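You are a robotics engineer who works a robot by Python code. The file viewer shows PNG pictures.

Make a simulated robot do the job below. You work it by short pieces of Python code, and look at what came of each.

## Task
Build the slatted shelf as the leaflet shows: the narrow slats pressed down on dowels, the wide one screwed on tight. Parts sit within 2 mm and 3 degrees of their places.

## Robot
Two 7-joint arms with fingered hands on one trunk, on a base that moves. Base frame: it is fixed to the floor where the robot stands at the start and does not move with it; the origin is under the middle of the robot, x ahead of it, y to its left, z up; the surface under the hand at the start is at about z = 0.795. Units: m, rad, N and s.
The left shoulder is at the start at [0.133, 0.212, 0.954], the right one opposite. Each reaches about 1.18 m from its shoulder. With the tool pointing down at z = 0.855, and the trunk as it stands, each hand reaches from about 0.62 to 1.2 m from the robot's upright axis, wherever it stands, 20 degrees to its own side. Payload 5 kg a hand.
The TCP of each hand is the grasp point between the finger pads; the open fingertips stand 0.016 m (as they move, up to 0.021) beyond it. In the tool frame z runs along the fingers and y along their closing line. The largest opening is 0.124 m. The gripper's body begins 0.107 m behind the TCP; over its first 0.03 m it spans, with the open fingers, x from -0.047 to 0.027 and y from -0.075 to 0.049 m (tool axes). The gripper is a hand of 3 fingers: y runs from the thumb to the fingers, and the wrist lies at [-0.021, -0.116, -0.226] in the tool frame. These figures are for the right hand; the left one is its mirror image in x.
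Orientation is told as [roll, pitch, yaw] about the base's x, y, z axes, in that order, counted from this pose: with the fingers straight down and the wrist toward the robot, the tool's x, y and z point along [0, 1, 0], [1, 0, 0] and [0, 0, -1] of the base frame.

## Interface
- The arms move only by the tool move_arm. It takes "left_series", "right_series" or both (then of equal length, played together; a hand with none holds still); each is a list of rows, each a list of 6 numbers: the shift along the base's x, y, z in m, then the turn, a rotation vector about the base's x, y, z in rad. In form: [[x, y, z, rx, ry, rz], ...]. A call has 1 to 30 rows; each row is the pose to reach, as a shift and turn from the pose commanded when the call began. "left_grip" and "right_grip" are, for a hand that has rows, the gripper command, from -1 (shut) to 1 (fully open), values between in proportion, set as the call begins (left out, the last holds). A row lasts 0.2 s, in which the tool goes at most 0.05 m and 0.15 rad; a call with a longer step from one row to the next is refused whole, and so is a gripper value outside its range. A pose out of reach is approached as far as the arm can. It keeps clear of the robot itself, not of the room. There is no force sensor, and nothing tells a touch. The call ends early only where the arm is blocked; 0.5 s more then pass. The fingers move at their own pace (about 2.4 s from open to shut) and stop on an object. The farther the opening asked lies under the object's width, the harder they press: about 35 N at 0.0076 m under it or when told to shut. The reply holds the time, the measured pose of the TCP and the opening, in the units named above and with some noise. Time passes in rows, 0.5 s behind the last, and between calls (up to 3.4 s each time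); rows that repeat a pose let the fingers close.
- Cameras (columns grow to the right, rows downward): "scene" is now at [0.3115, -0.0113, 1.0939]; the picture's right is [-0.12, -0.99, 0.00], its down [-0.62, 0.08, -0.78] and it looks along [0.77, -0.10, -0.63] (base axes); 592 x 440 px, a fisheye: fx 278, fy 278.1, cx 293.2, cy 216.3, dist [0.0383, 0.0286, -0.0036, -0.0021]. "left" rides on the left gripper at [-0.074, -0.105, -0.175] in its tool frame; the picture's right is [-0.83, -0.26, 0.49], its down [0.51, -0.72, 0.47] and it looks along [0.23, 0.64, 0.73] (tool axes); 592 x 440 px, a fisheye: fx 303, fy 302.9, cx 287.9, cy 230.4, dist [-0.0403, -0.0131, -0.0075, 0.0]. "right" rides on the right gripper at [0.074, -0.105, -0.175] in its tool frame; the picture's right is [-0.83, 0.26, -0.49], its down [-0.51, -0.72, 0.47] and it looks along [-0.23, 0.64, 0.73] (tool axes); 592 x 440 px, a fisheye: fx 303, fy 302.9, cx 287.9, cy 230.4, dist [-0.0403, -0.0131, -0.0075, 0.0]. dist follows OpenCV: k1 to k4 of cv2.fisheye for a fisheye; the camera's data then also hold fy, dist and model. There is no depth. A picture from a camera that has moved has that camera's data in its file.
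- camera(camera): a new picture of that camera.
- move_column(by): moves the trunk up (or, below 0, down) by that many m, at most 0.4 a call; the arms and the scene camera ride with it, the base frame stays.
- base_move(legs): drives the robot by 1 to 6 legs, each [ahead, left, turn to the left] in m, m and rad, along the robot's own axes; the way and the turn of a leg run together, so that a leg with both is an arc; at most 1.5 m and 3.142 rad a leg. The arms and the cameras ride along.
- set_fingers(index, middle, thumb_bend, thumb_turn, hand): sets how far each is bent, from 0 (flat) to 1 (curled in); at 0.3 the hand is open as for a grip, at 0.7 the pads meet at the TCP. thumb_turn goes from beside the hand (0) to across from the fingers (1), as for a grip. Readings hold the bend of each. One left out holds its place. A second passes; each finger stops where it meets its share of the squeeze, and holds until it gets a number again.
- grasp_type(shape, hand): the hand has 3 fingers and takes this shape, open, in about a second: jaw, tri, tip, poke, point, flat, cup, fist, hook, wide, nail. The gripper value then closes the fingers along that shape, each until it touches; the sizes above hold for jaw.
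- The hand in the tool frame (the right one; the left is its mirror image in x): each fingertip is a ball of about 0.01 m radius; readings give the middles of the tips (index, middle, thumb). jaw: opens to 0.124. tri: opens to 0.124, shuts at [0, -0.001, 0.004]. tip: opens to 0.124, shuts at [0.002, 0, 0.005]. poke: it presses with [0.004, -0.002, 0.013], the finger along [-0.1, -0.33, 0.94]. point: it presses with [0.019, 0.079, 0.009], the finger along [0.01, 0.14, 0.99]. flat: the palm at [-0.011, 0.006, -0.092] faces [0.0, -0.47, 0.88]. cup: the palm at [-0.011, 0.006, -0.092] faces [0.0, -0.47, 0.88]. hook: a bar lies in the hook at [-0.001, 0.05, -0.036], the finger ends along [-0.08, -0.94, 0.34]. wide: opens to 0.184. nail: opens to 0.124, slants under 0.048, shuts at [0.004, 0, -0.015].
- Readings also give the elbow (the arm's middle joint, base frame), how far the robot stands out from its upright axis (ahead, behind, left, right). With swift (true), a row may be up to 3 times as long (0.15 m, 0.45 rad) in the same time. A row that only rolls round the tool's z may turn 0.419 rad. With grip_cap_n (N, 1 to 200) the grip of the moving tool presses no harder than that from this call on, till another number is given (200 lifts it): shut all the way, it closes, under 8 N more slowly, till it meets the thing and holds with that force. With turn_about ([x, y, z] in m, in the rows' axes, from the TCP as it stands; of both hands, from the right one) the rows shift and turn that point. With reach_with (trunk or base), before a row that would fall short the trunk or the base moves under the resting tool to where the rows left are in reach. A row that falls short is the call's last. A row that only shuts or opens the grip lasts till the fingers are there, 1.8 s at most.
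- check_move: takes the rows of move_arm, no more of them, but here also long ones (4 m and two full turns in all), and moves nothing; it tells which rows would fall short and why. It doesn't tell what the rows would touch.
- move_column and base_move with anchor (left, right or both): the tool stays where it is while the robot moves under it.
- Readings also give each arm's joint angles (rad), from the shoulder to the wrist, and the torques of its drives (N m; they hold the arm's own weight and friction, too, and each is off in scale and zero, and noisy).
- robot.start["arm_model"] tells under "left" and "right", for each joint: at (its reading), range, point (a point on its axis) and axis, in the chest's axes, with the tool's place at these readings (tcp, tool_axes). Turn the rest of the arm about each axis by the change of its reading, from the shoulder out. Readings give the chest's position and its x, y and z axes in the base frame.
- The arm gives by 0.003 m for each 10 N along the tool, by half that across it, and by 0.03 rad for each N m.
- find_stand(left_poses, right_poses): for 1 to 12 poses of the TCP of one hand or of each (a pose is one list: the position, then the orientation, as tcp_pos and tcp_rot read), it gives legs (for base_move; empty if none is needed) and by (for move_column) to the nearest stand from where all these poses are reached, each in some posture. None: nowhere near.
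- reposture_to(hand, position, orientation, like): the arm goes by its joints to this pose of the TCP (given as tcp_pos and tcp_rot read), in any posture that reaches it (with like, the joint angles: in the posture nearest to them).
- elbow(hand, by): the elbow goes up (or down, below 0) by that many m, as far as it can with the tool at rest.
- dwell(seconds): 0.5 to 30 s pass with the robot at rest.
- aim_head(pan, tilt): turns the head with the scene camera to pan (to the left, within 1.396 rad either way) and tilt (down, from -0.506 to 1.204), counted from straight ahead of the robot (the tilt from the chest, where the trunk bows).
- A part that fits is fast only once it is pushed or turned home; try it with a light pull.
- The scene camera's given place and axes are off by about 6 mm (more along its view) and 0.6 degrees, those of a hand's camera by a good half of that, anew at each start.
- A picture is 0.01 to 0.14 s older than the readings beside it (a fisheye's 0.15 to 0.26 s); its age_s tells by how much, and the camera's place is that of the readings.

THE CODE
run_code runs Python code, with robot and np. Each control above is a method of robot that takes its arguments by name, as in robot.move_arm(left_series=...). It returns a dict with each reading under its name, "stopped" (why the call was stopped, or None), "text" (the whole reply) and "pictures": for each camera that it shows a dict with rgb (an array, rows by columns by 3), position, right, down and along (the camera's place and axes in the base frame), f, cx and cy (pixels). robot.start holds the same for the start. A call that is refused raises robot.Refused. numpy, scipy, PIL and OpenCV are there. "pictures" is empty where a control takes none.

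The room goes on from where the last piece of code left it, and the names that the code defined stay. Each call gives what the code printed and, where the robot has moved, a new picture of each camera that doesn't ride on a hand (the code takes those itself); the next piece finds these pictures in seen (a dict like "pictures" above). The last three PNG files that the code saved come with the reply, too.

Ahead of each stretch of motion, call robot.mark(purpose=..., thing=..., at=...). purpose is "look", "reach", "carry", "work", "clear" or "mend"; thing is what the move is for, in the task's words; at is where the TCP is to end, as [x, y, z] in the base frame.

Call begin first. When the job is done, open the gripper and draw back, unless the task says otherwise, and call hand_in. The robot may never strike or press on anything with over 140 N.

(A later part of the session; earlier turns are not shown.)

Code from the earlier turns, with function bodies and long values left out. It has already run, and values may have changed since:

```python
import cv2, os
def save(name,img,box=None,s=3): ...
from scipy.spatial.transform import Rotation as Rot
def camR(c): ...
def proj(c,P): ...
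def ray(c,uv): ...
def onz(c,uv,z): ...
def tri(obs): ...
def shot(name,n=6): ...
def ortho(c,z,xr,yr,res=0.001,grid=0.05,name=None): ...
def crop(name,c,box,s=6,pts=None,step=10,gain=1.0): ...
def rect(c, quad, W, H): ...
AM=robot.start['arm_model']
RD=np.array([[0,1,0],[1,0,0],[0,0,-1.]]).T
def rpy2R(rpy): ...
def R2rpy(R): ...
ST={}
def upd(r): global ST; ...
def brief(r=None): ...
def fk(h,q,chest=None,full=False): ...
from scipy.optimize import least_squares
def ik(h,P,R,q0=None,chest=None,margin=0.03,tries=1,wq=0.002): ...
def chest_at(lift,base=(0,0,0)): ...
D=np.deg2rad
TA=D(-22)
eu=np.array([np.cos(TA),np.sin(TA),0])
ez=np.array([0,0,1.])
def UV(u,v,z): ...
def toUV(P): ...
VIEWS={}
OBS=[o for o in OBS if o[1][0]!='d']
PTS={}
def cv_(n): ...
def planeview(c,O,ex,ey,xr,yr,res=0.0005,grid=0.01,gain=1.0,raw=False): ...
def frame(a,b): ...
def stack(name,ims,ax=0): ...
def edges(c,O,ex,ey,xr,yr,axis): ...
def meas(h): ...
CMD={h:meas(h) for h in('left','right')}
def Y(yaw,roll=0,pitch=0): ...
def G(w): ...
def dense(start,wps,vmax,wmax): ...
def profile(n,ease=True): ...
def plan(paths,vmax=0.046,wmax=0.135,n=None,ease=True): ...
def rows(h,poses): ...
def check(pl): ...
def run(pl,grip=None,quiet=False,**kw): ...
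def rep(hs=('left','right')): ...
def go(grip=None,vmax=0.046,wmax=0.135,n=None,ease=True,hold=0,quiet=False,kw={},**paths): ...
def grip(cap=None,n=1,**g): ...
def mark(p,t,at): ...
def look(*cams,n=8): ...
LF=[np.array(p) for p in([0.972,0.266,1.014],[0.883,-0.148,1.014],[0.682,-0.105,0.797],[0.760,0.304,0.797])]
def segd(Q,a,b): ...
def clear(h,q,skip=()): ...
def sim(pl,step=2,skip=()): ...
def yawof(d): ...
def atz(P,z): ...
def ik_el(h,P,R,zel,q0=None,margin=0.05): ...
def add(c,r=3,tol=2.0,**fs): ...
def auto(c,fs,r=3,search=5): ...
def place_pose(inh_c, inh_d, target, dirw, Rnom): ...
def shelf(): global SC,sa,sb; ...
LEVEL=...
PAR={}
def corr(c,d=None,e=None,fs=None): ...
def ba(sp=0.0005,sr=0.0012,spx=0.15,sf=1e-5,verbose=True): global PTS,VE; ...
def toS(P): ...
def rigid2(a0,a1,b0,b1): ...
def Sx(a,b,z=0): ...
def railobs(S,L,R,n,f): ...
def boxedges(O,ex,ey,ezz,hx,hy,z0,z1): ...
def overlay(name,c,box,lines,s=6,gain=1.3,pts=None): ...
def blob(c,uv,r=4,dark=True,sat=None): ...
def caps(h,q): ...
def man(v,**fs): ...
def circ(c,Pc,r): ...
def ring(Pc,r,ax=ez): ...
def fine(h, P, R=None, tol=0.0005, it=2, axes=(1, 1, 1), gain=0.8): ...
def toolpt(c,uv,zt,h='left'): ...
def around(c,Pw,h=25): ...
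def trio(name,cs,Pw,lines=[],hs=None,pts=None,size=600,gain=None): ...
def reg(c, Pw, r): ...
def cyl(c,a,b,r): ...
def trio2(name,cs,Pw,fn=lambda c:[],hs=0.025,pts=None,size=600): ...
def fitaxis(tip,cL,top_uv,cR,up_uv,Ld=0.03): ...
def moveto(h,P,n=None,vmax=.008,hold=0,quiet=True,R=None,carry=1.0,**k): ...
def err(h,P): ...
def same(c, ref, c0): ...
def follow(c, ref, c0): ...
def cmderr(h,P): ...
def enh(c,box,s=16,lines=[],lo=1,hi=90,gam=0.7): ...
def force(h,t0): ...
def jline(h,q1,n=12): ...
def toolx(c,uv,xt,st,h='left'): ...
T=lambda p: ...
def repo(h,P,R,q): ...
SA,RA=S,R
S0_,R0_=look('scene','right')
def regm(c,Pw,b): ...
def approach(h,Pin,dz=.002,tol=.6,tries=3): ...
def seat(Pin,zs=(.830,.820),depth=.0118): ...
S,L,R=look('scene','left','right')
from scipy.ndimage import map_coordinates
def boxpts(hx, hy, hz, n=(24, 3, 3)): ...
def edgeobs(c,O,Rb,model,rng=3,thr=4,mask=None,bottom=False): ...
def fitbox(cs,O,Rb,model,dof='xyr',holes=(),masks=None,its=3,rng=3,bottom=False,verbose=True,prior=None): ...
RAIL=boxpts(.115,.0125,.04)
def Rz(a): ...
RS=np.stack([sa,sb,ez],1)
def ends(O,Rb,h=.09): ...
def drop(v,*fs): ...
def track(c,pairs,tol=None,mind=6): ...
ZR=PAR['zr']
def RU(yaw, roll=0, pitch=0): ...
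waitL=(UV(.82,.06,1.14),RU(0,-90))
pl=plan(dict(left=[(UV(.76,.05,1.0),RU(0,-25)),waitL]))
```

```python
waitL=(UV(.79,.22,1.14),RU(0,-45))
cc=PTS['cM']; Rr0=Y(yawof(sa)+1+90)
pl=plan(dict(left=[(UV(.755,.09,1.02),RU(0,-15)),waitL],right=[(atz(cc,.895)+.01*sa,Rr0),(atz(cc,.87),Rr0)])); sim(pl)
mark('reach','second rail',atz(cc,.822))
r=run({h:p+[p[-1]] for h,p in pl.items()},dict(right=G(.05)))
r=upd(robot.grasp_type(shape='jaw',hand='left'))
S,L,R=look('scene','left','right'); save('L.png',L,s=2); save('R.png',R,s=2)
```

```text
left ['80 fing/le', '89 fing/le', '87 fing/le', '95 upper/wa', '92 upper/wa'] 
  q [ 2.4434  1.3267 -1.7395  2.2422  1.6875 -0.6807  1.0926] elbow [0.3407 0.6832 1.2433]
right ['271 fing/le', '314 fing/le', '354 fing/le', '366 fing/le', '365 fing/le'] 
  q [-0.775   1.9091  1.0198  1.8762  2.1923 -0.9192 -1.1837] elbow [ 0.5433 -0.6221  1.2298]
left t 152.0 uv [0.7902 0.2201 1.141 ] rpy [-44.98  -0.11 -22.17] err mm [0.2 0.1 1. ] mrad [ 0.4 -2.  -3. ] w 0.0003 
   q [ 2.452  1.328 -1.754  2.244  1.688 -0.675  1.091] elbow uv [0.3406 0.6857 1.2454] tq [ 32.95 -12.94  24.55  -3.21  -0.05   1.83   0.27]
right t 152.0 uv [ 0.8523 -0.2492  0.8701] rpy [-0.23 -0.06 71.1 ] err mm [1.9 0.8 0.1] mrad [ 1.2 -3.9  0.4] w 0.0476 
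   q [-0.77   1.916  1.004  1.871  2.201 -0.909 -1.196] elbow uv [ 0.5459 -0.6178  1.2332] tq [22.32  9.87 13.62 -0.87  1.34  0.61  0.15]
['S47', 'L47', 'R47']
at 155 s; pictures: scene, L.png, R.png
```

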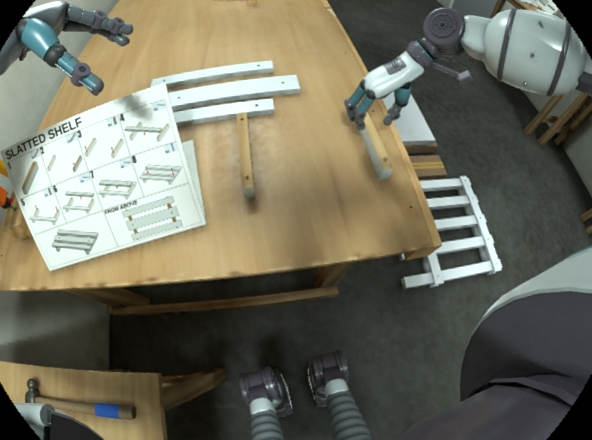

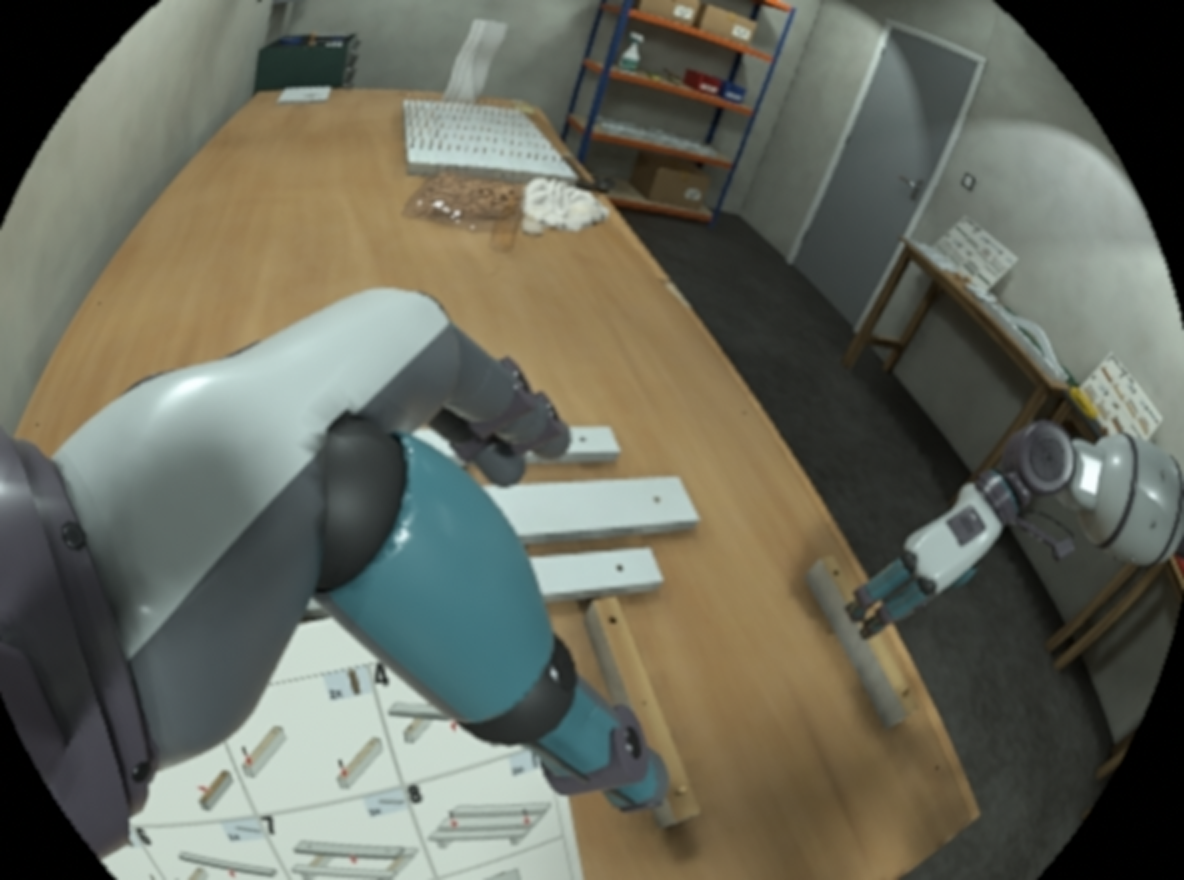

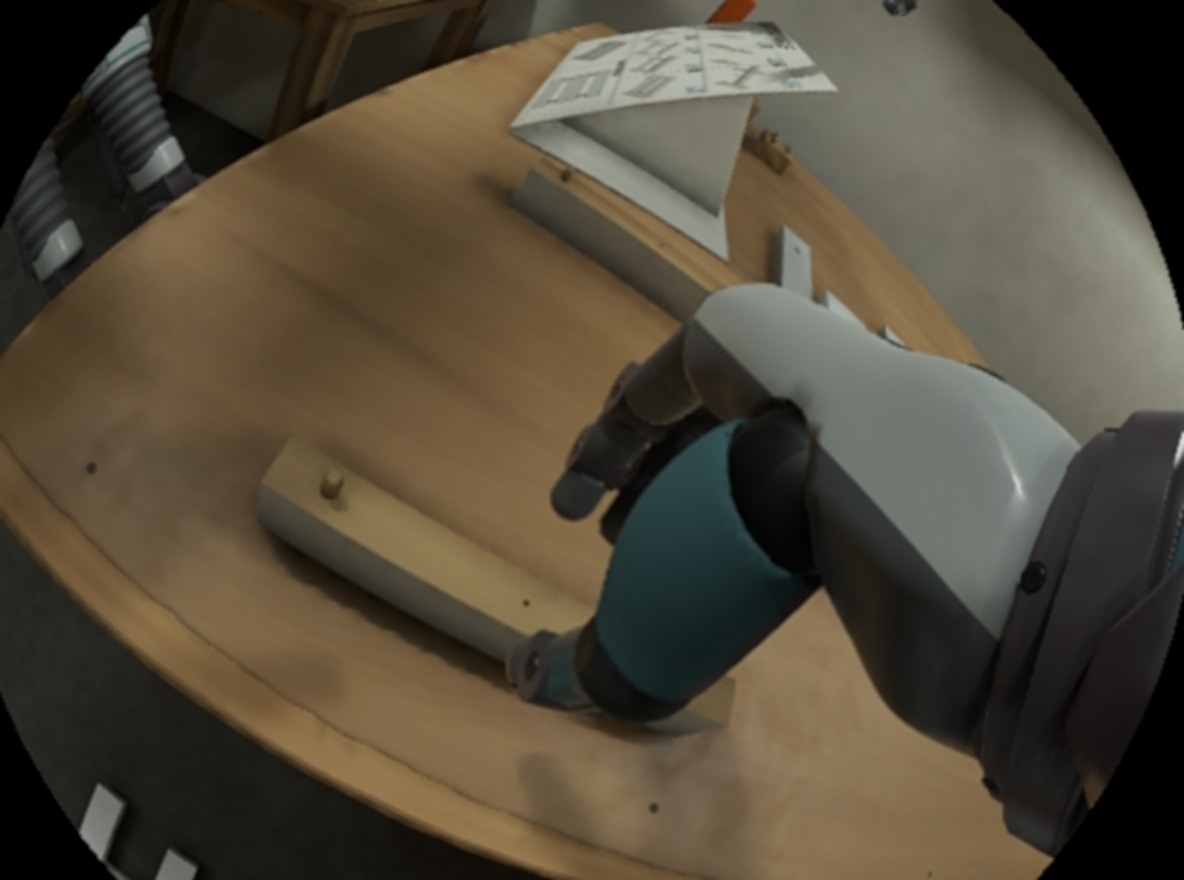

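```python
track(L,{'a2F':(PTS['aF'],3)}); track(L,'n1R wR n2R dot0 dot1 cF',mind=3); track(R,'dot0:4 dot1:4 cM n1L',tol=3); track(S,'dot0 n1R wR wL'); track(S,{'a2F':(PTS['aF'],3)}); LEVEL['rail'].append('a2F')
ba(verbose=47); ZR=PAR['zr']; print(toS([PTS[k] for k in('a2F','cM','cF')]))
for nm,O0,css in[('left',atz((PTS['aN']+PTS['aF'])/2,ZR),[[S],[L],[R],[S,L,R,VIEWS['R46']]]),('right',atz(PTS['cM'],ZR),[[S],[L],[R],[S,L,R,RA]])]:
    for cs in css:
        O,Rb=fitbox([cv_(c_) for c_ in cs],O0,RS,RAIL,verbose=False); print(nm,[c_['name'] for c_ in cs],ends(O,Rb).ravel())
    if nm=='left': OL,RL=O,Rb
    else: OR,RR=O,Rb
print(PAR)
```

```text
L47 a2F [0.4  0.21] 34 ; 
L47 n1R [ 0.35 -0.29] 39 ; wR [ 0.06 -0.57] 26 ; n2R [-0.02 -0.43] 9 ; dot0 [ 0.71 -0.05] 7 ; dot1 [-1.11  1.03] 12 ; cF [ 0.39 -0.3 ] 12 ; 
R47 dot0 [ 0.7  -0.05] 21 ; dot1 [0.93 0.44] 24 ; cM [0.77 0.28] 25 ; n1L [0.59 0.02] 4 REJ; 
S47 dot0 [0.03 0.02] 15 ; n1R [-0.03 -0.15] 22 ; wR [ 0.08 -0.02] 19 ; wL [-0.05  0.02] 15 ; 
S47 a2F [0.06 0.04] 30 ; 
cost 168.0 [0.1798 0.3094 0.8355 0.8136 0.7958] [0.18 0.32 1.18 1.2  1.19]
scene [ 2.5  1.2  0.9  2.3  4.6 -1.9] +- [0.8 0.8 1.2 0.9 0.9 0.8]
left [-1.8 -0.7  1.  -1.   5.2 -7.4] +- [0.7 0.7 1.  1.1 1.2 1. ]
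right [ 2.4  1.  -2.2 -5.1  1.6 -2. ] +- [0.7 0.9 1.  0.8 0.8 0.8]
L47 7 rms 0.50 max 1.29 [-0.   0.3  0.5 -0.1  0.3  0. ]
R47 3 rms 0.08 max 0.12 [-0.4  0.   0.2  1.  -1.6 -0.4]
S47 5 rms 0.06 max 0.12 [-0.   0.   0.1 -0.1  0.  -0.1]
[[  89.02  155.31    0.74]
 [   0.48 -153.71    0.68]
 [  90.43 -152.37    0.76]]
left ['S47'] [-91.24 155.75   0.73  88.76 155.52   0.73]
left ['L47'] [-91.33 155.34   0.73  88.67 155.33   0.73]
left ['R47'] [-90.93 156.12   0.73  89.07 155.91   0.73]
left ['S47', 'L47', 'R47', 'R46'] [-90.99 156.18   0.73  89.   155.33   0.73]
right ['S47'] [ -88.64 -155.82    0.73   91.3  -151.33    0.73]
right ['L47'] [ -89.24 -156.93    0.73   90.71 -152.55    0.73]
right ['R47'] [ -89.41 -155.39    0.73   90.56 -152.26    0.73]
right ['S47', 'L47', 'R47', 'R39'] [ -89.41 -155.44    0.73   90.56 -152.44    0.73]
{'rail': np.float64(0.17983289296446864), 'slat': np.float64(0.30935270555059513), 'zr': np.float64(0.8355205276482766), 'zs': np.float64(0.8136021837892943), 'zt': np.float64(0.7957907544451341)}
at 155 s; pictures: none, as the robot has not moved
```

```python
drop('L47','dot1')
HS=PAR['slat']/2
def setshelf(OL,RL):
    global sa,sb,SC,RS
    sa=RL[:,0]*[1,1,0]; sa/=np.linalg.norm(sa); sb=np.cross(ez,sa); SC=atz(OL-HS*sb,ZR); RS=np.stack([sa,sb,ez],1)
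setshelf(OL,RL); print(ends(OL,RL),ends(OR,RR),HS)
Rr0=Y(yawof(RR[:,0])+90); Pg=atz(OR+.0008*RR[:,1]+0.003*RR[:,0]*0,.823)
r=go(right=[(Pg,Rr0)],vmax=.016,quiet=True); print(err('right',Pg))
r=grip(cap=4,right=-1); print(ST['right_fingertips'])
def railR(tag=''):
    S,L,R=look('scene','left','right',n=6)
    track(R,'dot0:4 dot1:4',tol=4); 
    cR=regm(R,PTS['dot0'],[o for o in OBS if o[0]==R['name'] and o[1]=='dot0'][0][2]) 
    O,Rb=fitbox([cR],OR,RR,RAIL,verbose=False,rng=5); print('R',ends(O,Rb).ravel())
    O2,Rb2=fitbox([cv_(S)],O,Rb,RAIL,verbose=False); print('S',ends(O2,Rb2).ravel())
    O2,Rb2=fitbox([follow(L,cv_('L47'),VIEWS['L47'])],O,Rb,RAIL,verbose=False); print('L',ends(O2,Rb2).ravel())
    return S,L,R,O,Rb
S,L,R,O,Rb=railR(); save('R.png',R,s=2)
```

```text
[[-90.   154.68   0.  ]
 [ 90.   154.68   0.  ]] [[ -86.95 -156.92    0.  ]
 [  93.01 -153.09    0.  ]] 0.15467635277529757
[ 1.41 -0.04  0.1 ]
right t 160.5 uv [ 0.8517 -0.2496  0.8227] rpy [-0.11 -0.06 71.1 ] err mm [ 1.2  0.1 -0.3] mrad [ 1.1 -1.9  1.3] w 0.0201 
   q [-0.838  1.941  0.979  1.843  2.208 -0.84  -1.253] elbow uv [ 0.5575 -0.6132  1.2208] tq [22.14  6.61 13.64  0.14  1.23  0.46  0.18]
[[0.0079, 0.0176, 0.0045], [-0.0163, 0.0183, 0.0047], [-0.0002, -0.0232, 0.0038]]
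['S48', 'L48', 'R48']
R48 dot0 [0.47 0.23] 31 ; dot1 [0.57 0.39] 23 ; 
regm R48 [0.47 0.23]
R [ -86.73 -158.88    0.     93.22 -154.79    0.  ]
S [ -87.67 -157.98    0.     92.33 -156.9     0.  ]
L [ -86.6  -160.1     0.     93.34 -155.48    0.  ]
at 163 s; pictures: scene, R.png
```

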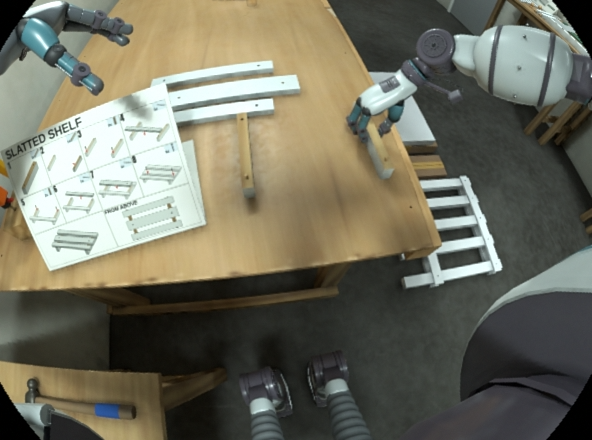

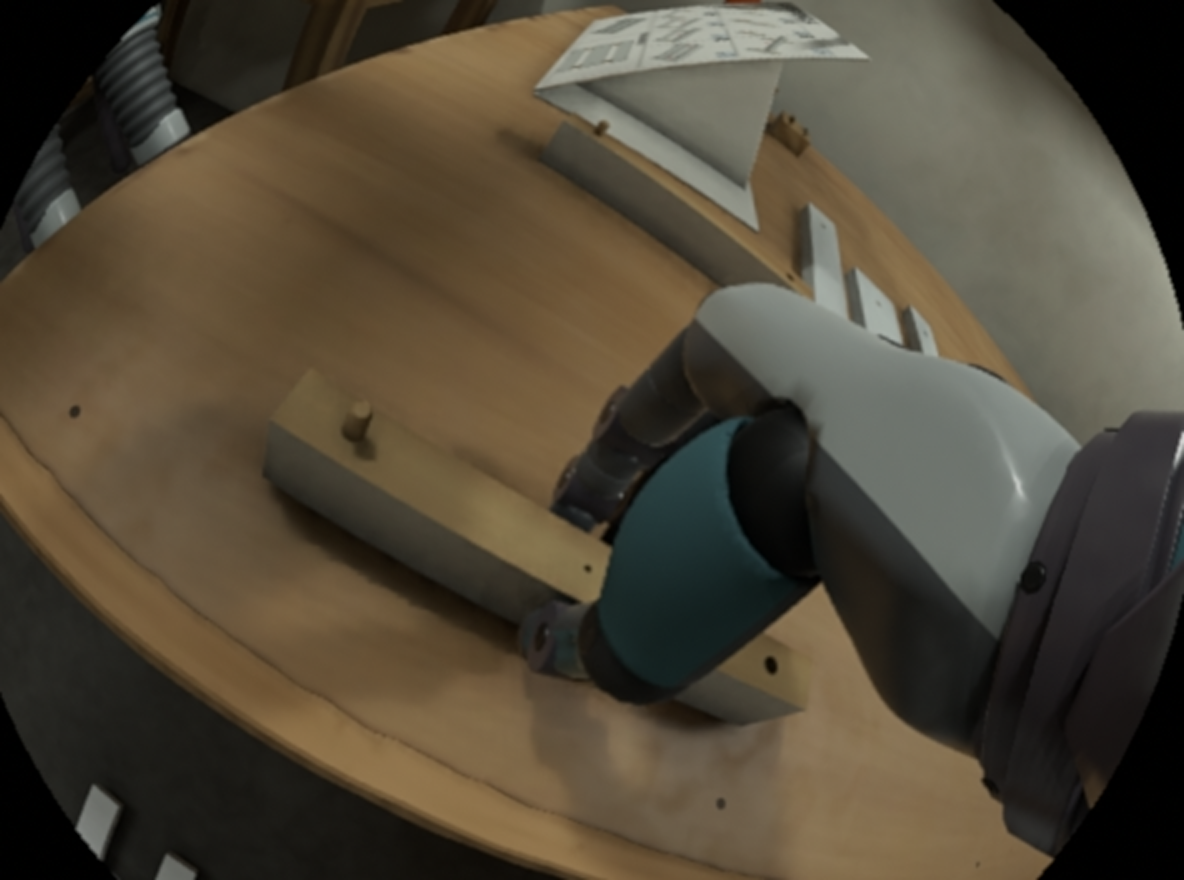

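```python
def shift_to(h,O,Rb,Ot,dirt,gain=1.0,dz=0,n=2,base='meas'):
    a=np.arctan2(np.cross(Rb[:,0],dirt)[2],Rb[:2,0]@dirt[:2])*gain; P,Rm=meas(h); Q=Rz(a)
    d=(Q@(P-O)+O+gain*(Ot-O)*[1,1,0])-P
    Pc,Rc=CMD[h]
    if base=='meas': Pn=atz(P+d,Pc[2]+dz); Rn=Q@Rc
    else: Pn=Pc+d+[0,0,dz]; Rn=Q@Rc
    go(**{h:[(Pn,Rn)]},n=n,hold=1,quiet=True); print('moved',np.round(toS(meas(h)[0])-toS(P),2),'wanted',np.round(toS(P+d)-toS(P),2),'yaw %.1f of %.1f mrad'%(1e3*Rot.from_matrix(meas(h)[1]@Rm.T).as_rotvec()[2],a*1e3))
mark('work','second rail',Sx(0,-HS,-.012))
shift_to('right',O,Rb,Sx(0,-HS),sa)
S,L,R,O,Rb=railR()
```

```text
moved [-1.73  2.98  0.3 ] wanted [-3.18  2.13  0.  ] yaw -24.0 of -22.7 mrad
['S49', 'L49', 'R49']
R49 dot0 [-0.58 -1.03] 30 ; dot1 [0.1  0.28] 23 ; 
regm R49 [-0.58 -1.03]
R [ -88.98 -155.39    0.     91.02 -154.31    0.  ]
S [ -88.49 -155.33    0.     91.51 -155.27    0.  ]
L [ -88.72 -156.62    0.     91.28 -155.33    0.  ]
at 166 s; pictures: scene
```

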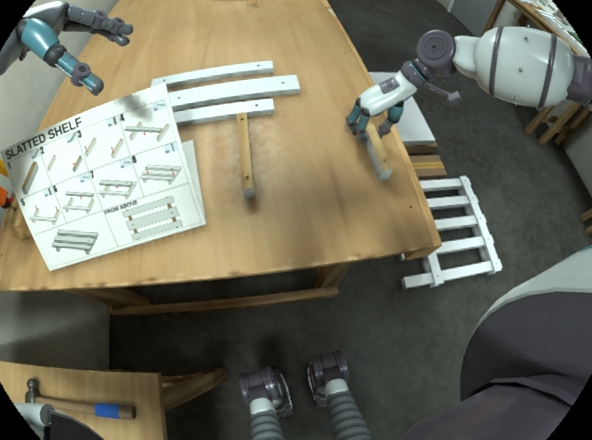

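```python
Pc,Rc=CMD['right']
r=go(right=[(Pc-.0008*sa+.0002*sb,Rz(-.005)@Rc)],n=1,quiet=True)
mark('clear','second rail',Pc+[0,0,.06])
r=grip(right=G(.05))
S,L,R,O,Rb=railR()
track(R,{'dF':(O+.09*Rb[:,0],6),'dM':(O,3)}); track(S,{'dF':(O+.09*Rb[:,0],3)}); track(S,'dot0 a2F n1R wR'); track(L,{'dF':(O+.09*Rb[:,0],3)}); track(L,'a2F n1R wR n2R dot0'); track(R,'a2F',mind=3); LEVEL['rail']+=['dF']
ba(verbose=50); ZR=PAR['zr']
OL,RL=fitbox([cv_(c_) for c_ in(S,L,R,VIEWS['R46'])],atz(OL,ZR),RL,RAIL); OR,RR=fitbox([cv_(c_) for c_ in(S,L,R)],atz(O,ZR),Rb,RAIL); print(ends(OL,RL).ravel(),ends(OR,RR).ravel(),toS([PTS['a2F'],PTS['dF']]).ravel())
```

```text
right t 170.1 uv [ 0.8486 -0.2477  0.822 ] rpy [-0.06 -0.06 69.27] err mm [ 0.9 -0.3 -1. ] mrad [ 1. -1. -3.] w 0.0485 
   q [-0.831  1.932  0.969  1.861  2.19  -0.813 -1.213] elbow uv [ 0.5547 -0.6142  1.2227] tq [21.65  7.38 13.94  0.41  1.13  0.54  0.13]
['S50', 'L50', 'R50']
R50 dot0 [ 0.34 -0.7 ] 31 ; dot1 [0.42 0.15] 23 ; 
regm R50 [ 0.34 -0.7 ]
R [ -89.95 -154.84    0.     90.05 -154.73    0.  ]
S [ -89.42 -154.92    0.     90.58 -155.62    0.  ]
L [ -89.48 -155.83    0.     90.52 -155.85    0.  ]
R50 dF [ 0.24 -0.15] 35 ; dM [ 0.29 -0.56] 32 ; 
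S50 dF [-3.83 -3.84] 51 REJ; 
S50 dot0 [0.03 0.  ] 16 ; a2F [ 0.01 -0.18] 30 ; n1R [-0.05 -0.16] 23 ; wR [ 0.13 -0.02] 20 ; 
L50 dF [ 0.14 -0.28] 10 ; 
L50 a2F [-0.05 -0.04] 34 ; n1R [ 0.09 -0.19] 38 ; wR [-0.12 -0.42] 26 ; n2R [-0.16 -0.26] 9 ; dot0 [ 0.48 -0.08] 5 REJ; 
R50 a2F [-4.75  2.98] 16 REJ; 
cost 145.1 [0.1799 0.3094 0.8349 0.813  0.7953] [0.18 0.3  1.04 1.06 1.05]
scene [ 2.2  1.9  1.4  2.8  5.1 -2. ] +- [0.8 0.7 1.1 0.8 0.9 0.8]
left [-1.5 -0.6  1.4 -1.5  5.1 -6.7] +- [0.6 0.7 0.9 1.  1.2 0.9]
right [ 2.1  1.4 -1.8 -4.8  1.3 -2.1] +- [0.6 0.8 0.9 0.8 0.8 0.8]
L50 5 rms 0.07 max 0.14 [-0.1  0.1  0.2 -0.6 -0.   0.6]
R50 3 rms 0.03 max 0.05 [-0.2  0.2  0.   0.2 -0.6 -0.9]
S50 4 rms 0.06 max 0.09 [-0.   0.   0.1 -0.2 -0.  -0.3]
[(32, np.float64(0.13)), (49, np.float64(0.2)), (43, np.float64(0.1)), (35, np.float64(0.08))] sd [0.2  0.08 1.14]
[(53, np.float64(0.18)), (45, np.float64(0.17)), (39, np.float64(0.07))] sd [0.11 0.05 0.73]
[-89.96 154.76  -0.6   90.04 154.75  -0.6 ] [ -90.04 -154.89   -0.6    89.96 -154.85   -0.6 ] [  89.95  154.74   -0.58   89.81 -154.87   -0.58]
at 172 s; pictures: scene
```

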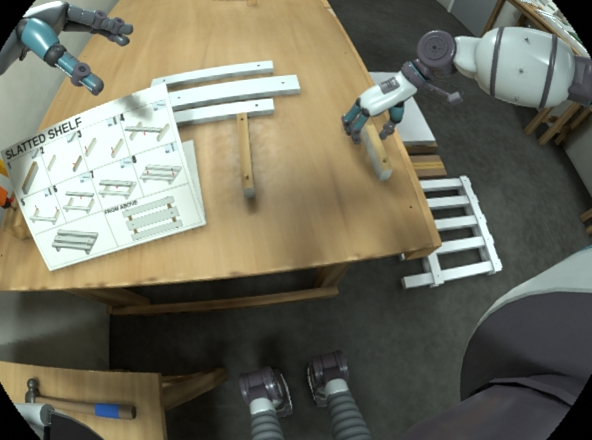

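```python
setshelf(OL,RL); HS=PAR['slat']/2
TRc,e=tri([(cv_('S47'),(166.3,85.2)),(cv_('R47'),(418,45.3)),(cv_('R3'),(499.5,165.5)),(cv_('L2'),(504,354.5))]); print(toUV(TRc),e,toUV(LF[1]))
def slatframe(l,r):
    d=(PTS[l]-PTS[r])*[1,1,0]; d/=np.linalg.norm(d); return (PTS[l]+PTS[r])/2,d
C1,d1=slatframe('n1L','n1R'); y1=yawof(d1)-90; print(toUV(C1),y1)
OFF=.086; Rg=Y(y1); Pg=atz(C1-OFF*d1+.001*np.cross(d1,ez),.8145); print(toUV(Pg))
P0=CMD['right'][0]
wps=[(atz(P0,.875),CMD['right'][1]),(UV(.95,-.1,.92),Y(25)),(atz(Pg,.90)-.025*d1+.008*eu,Rg),(atz(Pg,.862),Rg)]
pl=plan(dict(right=wps)); sim(pl); check(pl)
q=np.array(ST['right_joint angles'])
for P_,R_ in pl['right']+[(atz(Pg,z),Rg) for z in(.85,.84,.83,.8145)]:
    q,e=ik('right',P_,R_,q,margin=0,wq=.001)
    if P_[2]<.87: print(np.round(P_[2],3),clear('right',q))
```

```text
[0.8744 0.1893 1.011 ] [array([-0.9, -1.9]), array([-1. ,  0.1]), array([-1. ,  1.2]), array([0.6, 0.4])] [0.8741 0.1936 1.014 ]
[0.9997 0.1783 0.813 ] -21.852380950423594
[1.001  0.0923 0.8145]
right ['362 fing/le', '336 fing/le', '287 fing/le', '250 fing/le', '214 cam/le', '131 cam/le', '!9 72 cam/le', '!28 48 cam/le', '!28 48 cam/le'] 
  q [-1.1519  2.5656  1.4704  1.7944  0.792  -1.2749  1.4877] elbow [ 0.7475 -0.384   1.1512]
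right hand would fall short: row 14, 15, 16 (row 14: joint 1, 2 at its end (1 is at the shoulder); short by 0.009 m and 0.052 rad; another posture of the arm reaches the last pose; with reach_with the robot looks for a place from which the rows are in reach)
right fingertips at the last pose, as now bent (base frame): [[0.998, -0.295, 0.856], [0.99, -0.317, 0.856], [0.93, -0.276, 0.857]]
0.847 (np.float64(0.360968635672665), 'fing', 'leaflet')
0.862 (np.float64(0.04769095935814177), 'cam', 'leaflet')
0.85 (np.float64(0.0453278480575474), 'cam', 'leaflet')
0.84 (np.float64(0.044983305630117626), 'cam', 'leaflet')
0.83 (np.float64(0.046123187002886507), 'cam', 'leaflet')
0.814 (np.float64(0.04947020284334566), 'cam', 'leaflet')
at 174 s; pictures: scene
```

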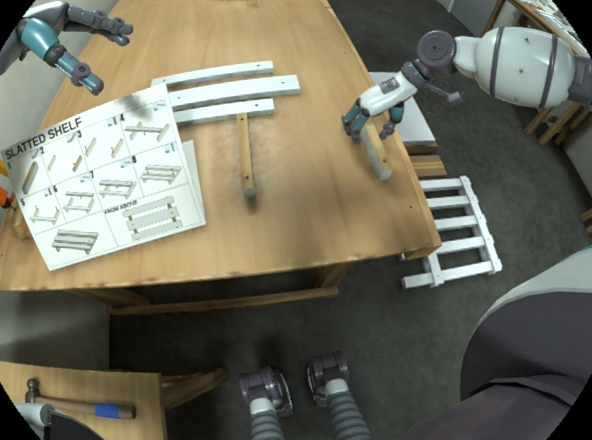

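```python
def family(h,P,R,n=40):
    rng=np.array(AM[h]['range']); sols=[]
    for t in range(n):
        q,e=ik(h,P,R,rng[:,0]+(rng[:,1]-rng[:,0])*np.random.rand(7),margin=0.02,wq=1e-4)
        if e<5e-4: sols.append(q)
    sols.sort(key=lambda q:(round(q[0],1),q[2]))
    last=None
    for q in sols:
        if last is not None and np.abs(q-last).max()<.25: continue
        last=q; m=np.minimum(q-rng[:,0],rng[:,1]-q); d,k,o=clear(h,q)
        print(np.round(q,2),'margin %.2f j%d'%(m.min(),m.argmin()+1),'elbow',np.round(toUV(fk(h,q,full=True)[2][3]),2),'%.0f %s'%(d*1e3,k))
np.random.seed(1)
print('n1'); family('right',Pg,Rg)
print('handover'); family('right',UV(.82,-.06,1.05),RU(0,90))
```

```text
n1
[ 0.99 -0.29 -0.16  1.7  -0.38 -1.57  0.21] margin 0.11 j2 elbow [ 0.52 -0.04  0.81] 22 cam
[ 1.34  0.33 -0.89  1.7  -2.84  1.61 -2.16] margin 0.02 j5 elbow [ 0.67 -0.29  0.9 ] 22 cam
[ 1.55  0.44 -1.18  1.7   0.49 -1.51  1.2 ] margin 0.49 j6 elbow [ 0.71 -0.33  0.98] 22 cam
[ 1.53  0.43 -1.15  1.7  -2.67  1.53 -1.97] margin 0.19 j5 elbow [ 0.71 -0.33  0.97] 22 cam
[ 1.51  0.43 -1.13  1.7   0.46 -1.53  1.16] margin 0.47 j6 elbow [ 0.71 -0.33  0.96] 22 cam
[ 1.73  0.49 -1.42  1.7  -2.52  1.42 -1.79] margin 0.34 j5 elbow [ 0.74 -0.35  1.05] 22 cam
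[ 1.77  0.49 -1.48  1.7   0.65 -1.4   1.38] margin 0.61 j6 elbow [ 0.74 -0.35  1.06] 22 cam
[ 2.    0.48 -1.78  1.7  -2.36  1.25 -1.59] margin 0.50 j5 elbow [ 0.76 -0.34  1.15] 22 cam
[ 2.15  0.44 -1.98  1.7   0.86 -1.14  1.66] margin 0.59 j3 elbow [ 0.77 -0.32  1.21] 22 cam
[ 2.06  0.47 -1.86  1.7  -2.32  1.21 -1.54] margin 0.54 j5 elbow [ 0.77 -0.33  1.17] 22 cam
[ 2.18  0.42 -2.02  1.7   0.88 -1.12  1.68] margin 0.54 j3 elbow [ 0.77 -0.32  1.22] 22 cam
[ 2.27  0.38 -2.15  1.7  -2.21  1.04 -1.38] margin 0.41 j3 elbow [ 0.77 -0.3   1.26] 22 cam
[ 2.52  0.14 -2.55  1.7  -2.08  0.73 -1.13] margin 0.02 j3 elbow [ 0.75 -0.2   1.37] 22 cam
[ 2.46  0.21 -2.44  1.7   1.04 -0.82  1.94] margin 0.12 j3 elbow [ 0.76 -0.23  1.34] 22 cam
handover
[-0.3   2.36  0.07  2.3  -1.28 -1.06 -1.83] margin 0.20 j2 elbow [ 0.62 -0.5   1.41] 226 fing
[-0.3   2.36  0.07  2.3   1.86  1.06  1.31] margin 0.20 j2 elbow [ 0.62 -0.5   1.4 ] 226 fing
[ 0.52  0.79 -0.08  2.3   1.33 -0.48  1.18] margin 0.21 j4 elbow [ 0.38 -0.54  0.86] 226 fing
[ 0.52  0.73 -0.04  2.3  -1.8   0.55 -1.99] margin 0.21 j4 elbow [ 0.38 -0.52  0.84] 226 fing
[ 0.52  0.65  0.    2.3   1.34 -0.63  1.11] margin 0.21 j4 elbow [ 0.37 -0.49  0.82] 226 fing
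[ 0.52  0.62  0.02  2.3  -1.81  0.66 -2.04] margin 0.21 j4 elbow [ 0.37 -0.48  0.81] 226 fing
[ 0.56  0.27  0.19  2.3   1.29 -1.02  0.97] margin 0.21 j4 elbow [ 0.37 -0.33  0.74] 226 fing
[ 0.63  0.    0.33  2.3  -1.92  1.31 -2.27] margin 0.21 j4 elbow [ 0.39 -0.21  0.73] 226 fing
[ 0.75  1.2  -0.51  2.3   0.33 -0.07  2.37] margin 0.21 j4 elbow [ 0.43 -0.63  1.02] 226 fing
[ 0.71  1.18 -0.46  2.3   0.66 -0.09  2.03] margin 0.21 j4 elbow [ 0.43 -0.63  1.01] 226 fing
[ 0.81  1.24 -0.59  2.3   2.84  0.07 -0.13] margin 0.02 j5 elbow [ 0.44 -0.64  1.04] 226 fing
[ 0.81  1.24 -0.59  2.3  -0.27 -0.07  2.98] margin 0.02 j7 elbow [ 0.44 -0.64  1.04] 226 fing
[ 0.75  1.2  -0.51  2.3  -2.84  0.07 -0.74] margin 0.02 j5 elbow [ 0.43 -0.63  1.02] 226 fing
[ 0.94  1.29 -0.74  2.3   2.26  0.11  0.48] margin 0.21 j4 elbow [ 0.45 -0.64  1.07] 226 fing
[ 0.9   1.27 -0.7   2.3  -0.78 -0.1  -2.77] margin 0.21 j4 elbow [ 0.44 -0.64  1.06] 226 fing
[ 1.05  1.31 -0.87  2.3   2.08  0.15  0.67] margin 0.21 j4 elbow [ 0.45 -0.65  1.08] 226 fing
[ 1.09  1.32 -0.92  2.3  -1.1  -0.16 -2.42] margin 0.21 j4 elbow [ 0.46 -0.65  1.09] 226 fing
[ 1.09  1.32 -0.92  2.3   2.05  0.16  0.72] margin 0.21 j4 elbow [ 0.46 -0.65  1.09] 226 fing
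[ 1.27  1.35 -1.12  2.3  -1.2  -0.21 -2.3 ] margin 0.21 j4 elbow [ 0.46 -0.65  1.11] 226 fing
[ 1.71  1.37 -1.6   2.3   1.86  0.3   0.97] margin 0.21 j4 elbow [ 0.48 -0.65  1.15] 226 fing
at 174 s; pictures: none, as the robot has not moved
```

```python
def jline(h,q1,n=12,q0=None):
    q0=np.array(ST[h+'_joint angles']) if q0 is None else q0
    for t in np.linspace(0,1,n):
        q=q0+(q1-q0)*t; d,k,o=clear(h,q); P,R,pts,_=fk(h,q,full=True); print(np.round(toUV(P),2),'%.0f %s/%s'%(d*1e3,k,o[:2]),'z',np.round(toUV(R[:,2]),2),'elbow',np.round(toUV(pts[3]),2))
up=(UV(.86,-.27,.97),Y(55))
q0,e=ik('right',*up,margin=0,wq=.001); print(q0)
for hv in[(UV(.97,-.02,.96),Rg),(UV(.9,-.2,.98),Y(10))]:
    q1,e=ik_el('right',*hv,1.22,[2.15,.6,-1.98,1.7,.86,-1.14,1.66]); print(q1,e); jline('right',q1,9,q0)
```

```text
[-0.5924  1.8106  1.0404  1.9421  2.0929 -0.9604 -0.8135]
[ 2.162   0.7533 -1.6826  1.9575  0.9518 -1.3567  1.4167] 2.253490211625021e-11
[ 0.86 -0.27  0.97] 393 fing/le z [ 0. -0. -1.] elbow [ 0.5  -0.64  1.25]
[ 0.84 -0.36  0.96] 486 fing/le z [-0.11 -0.04 -0.99] elbow [ 0.43 -0.67  1.23]
[ 0.82 -0.4   0.93] 531 fing/le z [-0.21  0.03 -0.98] elbow [ 0.39 -0.68  1.19]
[ 0.82 -0.39  0.89] 520 fing/le z [-0.29  0.15 -0.95] elbow [ 0.39 -0.67  1.12]
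[ 0.84 -0.32  0.86] 465 fing/le z [-0.34  0.24 -0.91] elbow [ 0.43 -0.65  1.07]
[ 0.87 -0.23  0.85] 387 fing/le z [-0.37  0.28 -0.89] elbow [ 0.5  -0.61  1.04]
[ 0.9  -0.13  0.87] 306 cam/le z [-0.34  0.23 -0.91] elbow [ 0.59 -0.57  1.05]
[ 0.93 -0.06  0.91] 214 cam/le z [-0.22  0.14 -0.97] elbow [ 0.66 -0.51  1.12]
[ 0.97 -0.02  0.96] 165 cam/le z [-0. -0. -1.] elbow [ 0.71 -0.46  1.22]
[ 2.2417  1.2593 -1.7241  2.1189  1.2974 -0.9551  0.521 ] 4.162485902424875e-12
[ 0.86 -0.27  0.97] 393 fing/le z [ 0. -0. -1.] elbow [ 0.5  -0.64  1.25]
[ 0.85 -0.33  0.97] 454 fing/le z [-0.02 -0.06 -1.  ] elbow [ 0.45 -0.66  1.26]
[ 0.84 -0.37  0.97] 494 fing/le z [-0.05 -0.06 -1.  ] elbow [ 0.42 -0.67  1.24]
[ 0.84 -0.38  0.96] 505 fing/le z [-0.07 -0.01 -1.  ] elbow [ 0.4  -0.68  1.21]
[ 0.84 -0.36  0.94] 489 fing/le z [-0.09  0.04 -1.  ] elbow [ 0.4  -0.68  1.18]
[ 0.85 -0.32  0.94] 452 fing/le z [-0.09  0.09 -0.99] elbow [ 0.43 -0.67  1.16]
[ 0.87 -0.27  0.94] 408 fing/le z [-0.08  0.1  -0.99] elbow [ 0.47 -0.66  1.15]
[ 0.88 -0.22  0.96] 369 fing/le z [-0.05  0.07 -1.  ] elbow [ 0.51 -0.64  1.18]
[ 0.9  -0.2   0.98] 348 fing/le z [ 0. -0. -1.] elbow [ 0.54 -0.63  1.22]
at 174 s; pictures: none, as the robot has not moved
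```

```python
mark('reach','narrow slat',Pg)
r=go(right=[(atz(P0,.875),CMD['right'][1]),up],grip=dict(right=G(.058)),kw=dict(grip_cap_n=200))
repo('right',*hv,q1)
wps=[(atz(Pg,.91)-.03*d1+.008*eu,Rg),(atz(Pg,.86),Rg)]
pl=plan(dict(right=wps)); sim(pl); check(pl)
```

```text
right t 175.8 uv [ 0.8612 -0.2721  0.9688] rpy [-0.17 -0.17 55.06] err mm [ 1.2 -2.1 -1.2] mrad [ 2.3 -3.6  1.1] w 0.056 
   q [-0.562  1.813  1.002  1.939  2.105 -0.948 -0.829] elbow uv [ 0.4972 -0.6439  1.2502] tq [18.96 17.59 14.05 -1.96  1.18  1.14  0.16]
repo None
right t 185.3 uv [ 0.8998 -0.2006  0.9803] rpy [ 0.23 -0.17  9.85] err mm [-0.2 -0.6  0.3] mrad [ 5.  -0.4 -2.5] w 0.056 
   q [ 2.147  1.267 -1.609  2.122  1.29  -0.984  0.513] elbow uv [ 0.5361 -0.6277  1.2024] tq [20.79 -2.8  13.9  -0.36 -0.38  1.66  0.3 ]
right ['307 fing/le', '247 cam/le', '154 cam/le', '62 cam/le', '21 cam/le', '21 cam/le'] 
  q [ 1.9961  0.4994 -1.673   1.73    0.8077 -1.3381  1.4847] elbow [ 0.7607 -0.3499  1.1488]
every row is in reach
right fingertips at the last pose, as now bent (base frame): [[1.001, -0.296, 0.855], [0.993, -0.319, 0.855], [0.926, -0.275, 0.856]]
at 186 s; pictures: scene
```

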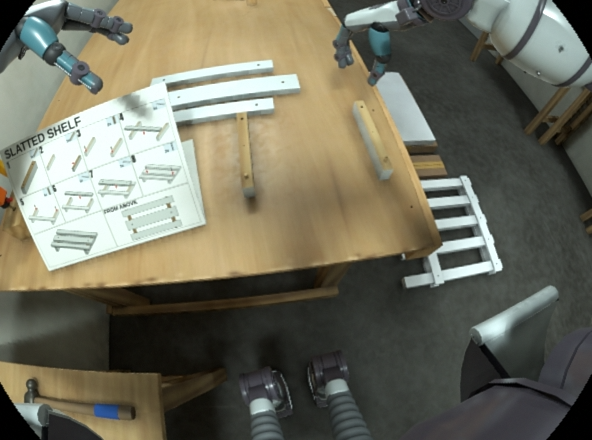

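```python
r=go(right=[(atz(Pg,.92)-.03*d1+.008*eu,Rg),(atz(Pg,.872),Rg)],hold=1)
S,L,R=look('scene','left','right'); save('R.png',R,s=2); save('L.png',L,s=2)
track(R,'n1R:5 n1L:4 wL:4 wR:4 n2L a2F:6',tol=4)
crop('a.png',S,(140,40,300,160),7)
```

```text
right t 190.7 uv [0.999  0.0935 0.8696] rpy [ -0.11   0.   -21.6 ] err mm [-2.   1.3 -2.4] mrad [-2.  -0.   4.4] w 0.0561 
   q [ 2.032  0.499 -1.696  1.738  0.833 -1.33   1.494] elbow uv [ 0.764  -0.351   1.1633] tq [33.63 -0.52 15.17  1.3  -1.57  0.5   0.3 ]
['S51', 'L51', 'R51']
R51 n1R [-13.59   0.19] 6 REJ; n1L [ 1.09 -0.51] 72 ; wL [ 0.66 -0.53] 65 ; wR [10.16  7.56] 1 REJ; n2L [ 0.69 -0.16] 60 ; a2F [ 0.04 -0.73] 43 ;
at 194 s; pictures: scene, R.png, L.png, a.png
```

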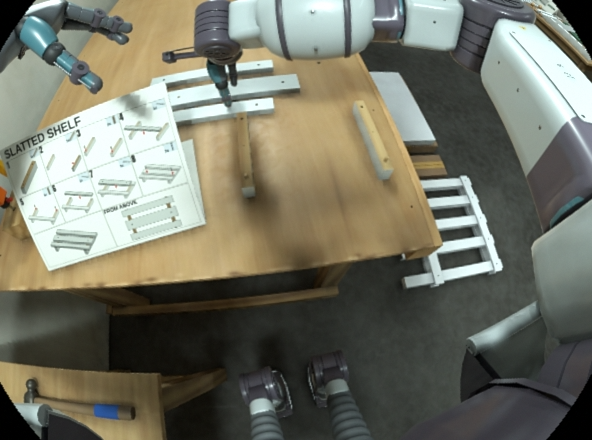

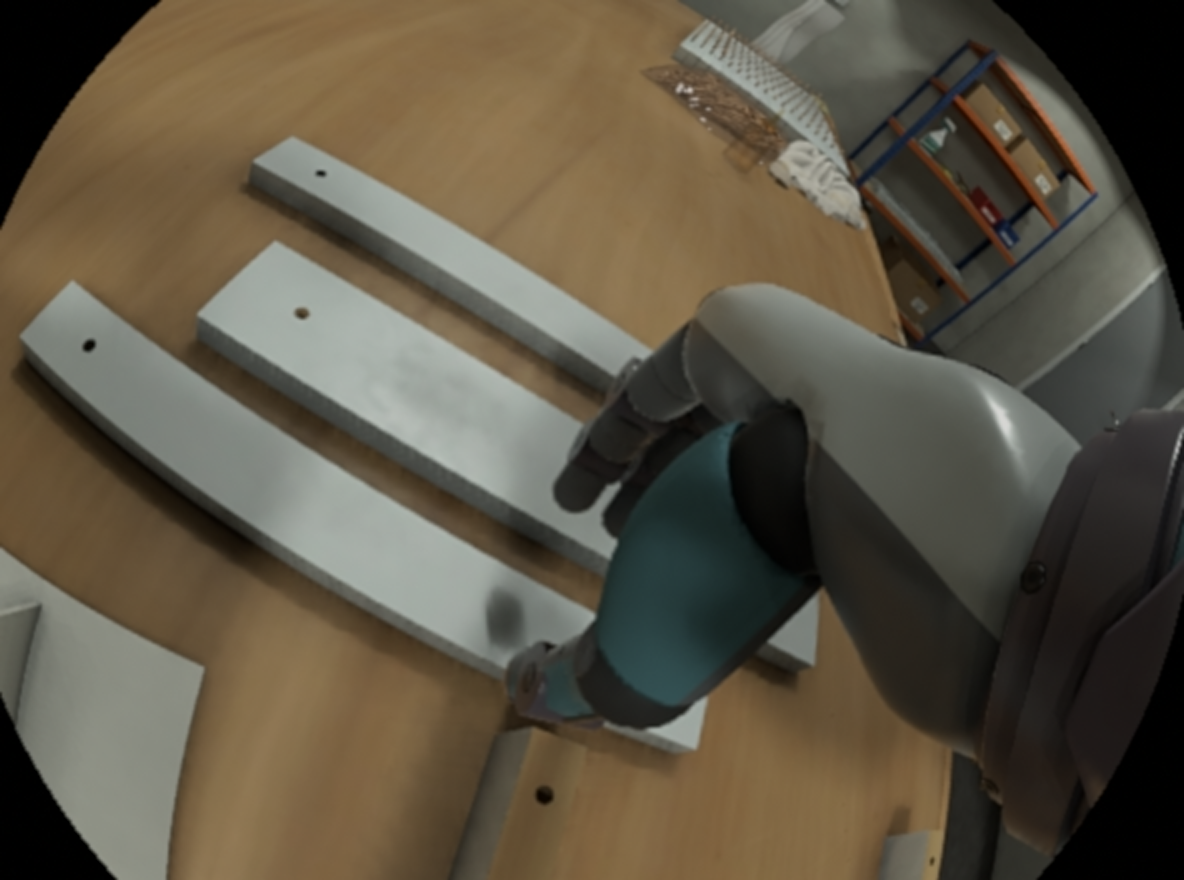

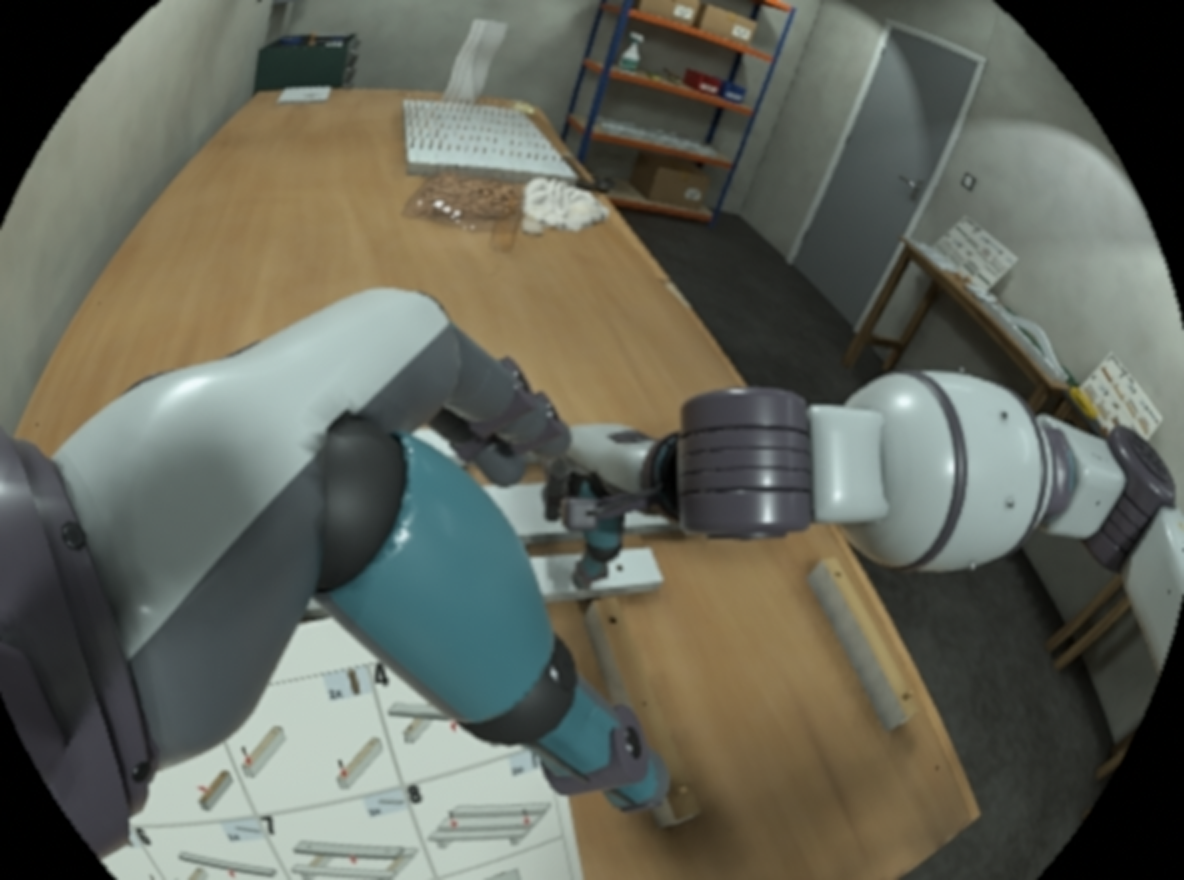

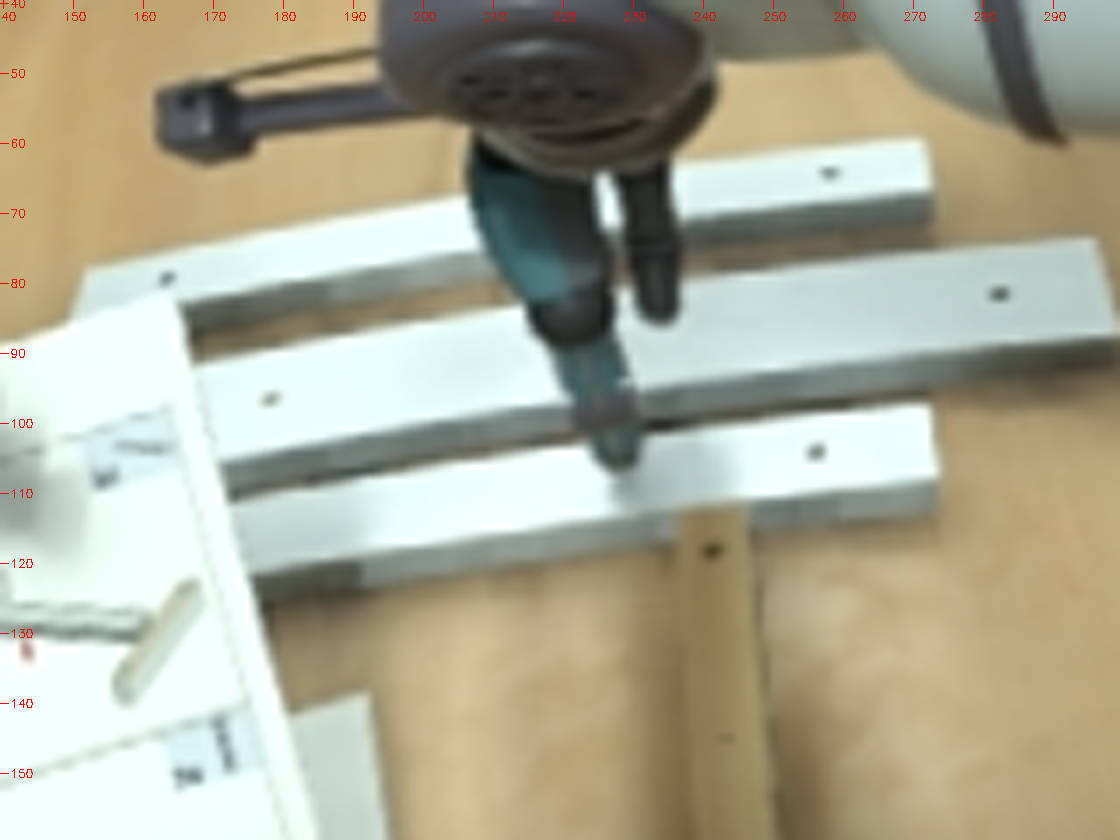

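```python
Cb,e=tri([(cv_(S),(168.5,56.5)),(cv_(L),(289,256.5))]); P,Rm=meas('right'); print(toUV(Cb),e,(Cb-P)@Rm)
print('horizontal gap centre-corner',np.linalg.norm((Cb-TRc)[:2]))
print(toUV(np.array(ST['right_fingertips'])@Rm.T+P), toUV(OL+.115*RL[:,0]+.0125*RL[:,1]))
```

```text
[0.885  0.168  1.0592] [array([ 0., -0.]), array([-0.,  0.])] [ 0.0749 -0.1134 -0.1898]
horizontal gap centre-corner 0.023802086612380254
[[1.0368 0.1021 0.8654]
 [1.0388 0.0783 0.8645]
 [0.9585 0.0925 0.8655]] [0.9524 0.0751 0.8349]
at 194 s; pictures: none, as the robot has not moved
```

```python
nrm=np.cross(d1,ez)
Rg=Rot.from_rotvec(nrm*D(5)).as_matrix()@Y(y1); print(toUV(Rg@[.075,-.113,-.19]))
Pg=atz(C1-.0835*d1+.0008*nrm,.8150)
r=go(right=[(atz(Pg,.855),Rg),(atz(Pg,.826),Rg)],vmax=.012,wmax=.06); t0=np.array(ST['right_joint torques']); print(err('right',Pg))
r=go(right=[(Pg-0.5*(meas('right')[0]-CMD['right'][0])*[1,1,0],Rg)],vmax=.006); print(err('right',Pg),force('right',t0),ST['right_fingertips'])
S,R=look('scene','right'); crop('a.png',S,(140,40,300,160),7); crop('b.png',R,(200,200,420,400),5,gain=1.5)
```

```text
[-0.1131  0.0579  0.1958]
right t 197.3 uv [1.0015 0.0954 0.8263] rpy [  4.76   0.   -21.89] err mm [0.7 0.7 0.3] mrad [-4.3 -0.  -0.6] w 0.0561 
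   q [ 1.948  0.524 -1.693  1.724  0.759 -1.23   1.543] elbow uv [ 0.7547 -0.3614  1.1297] tq [33.64  0.05 14.45  2.32 -1.49  0.78  0.14]
[ 0.75  0.63 11.3 ]
right t 198.2 uv [1.     0.0957 0.8172] rpy [  4.81  -0.29 -21.89] err mm [-0.4  1.2  2.2] mrad [-3.3 -5.  -0.6] w 0.0554 
   q [ 1.932  0.52  -1.695  1.724  0.738 -1.227  1.553] elbow uv [ 0.753  -0.36    1.1236] tq [30.92 -0.76 12.78  2.72 -1.08  0.43  0.06]
[-0.75  0.93  2.2 ] [1.2 0.4 2.7] [[0.0083, 0.0379, 0.0042], [-0.0162, 0.0374, 0.0047], [-0.0008, -0.0405, 0.0041]]
['S52', 'R52']
at 200 s; pictures: scene, a.png, b.png
```

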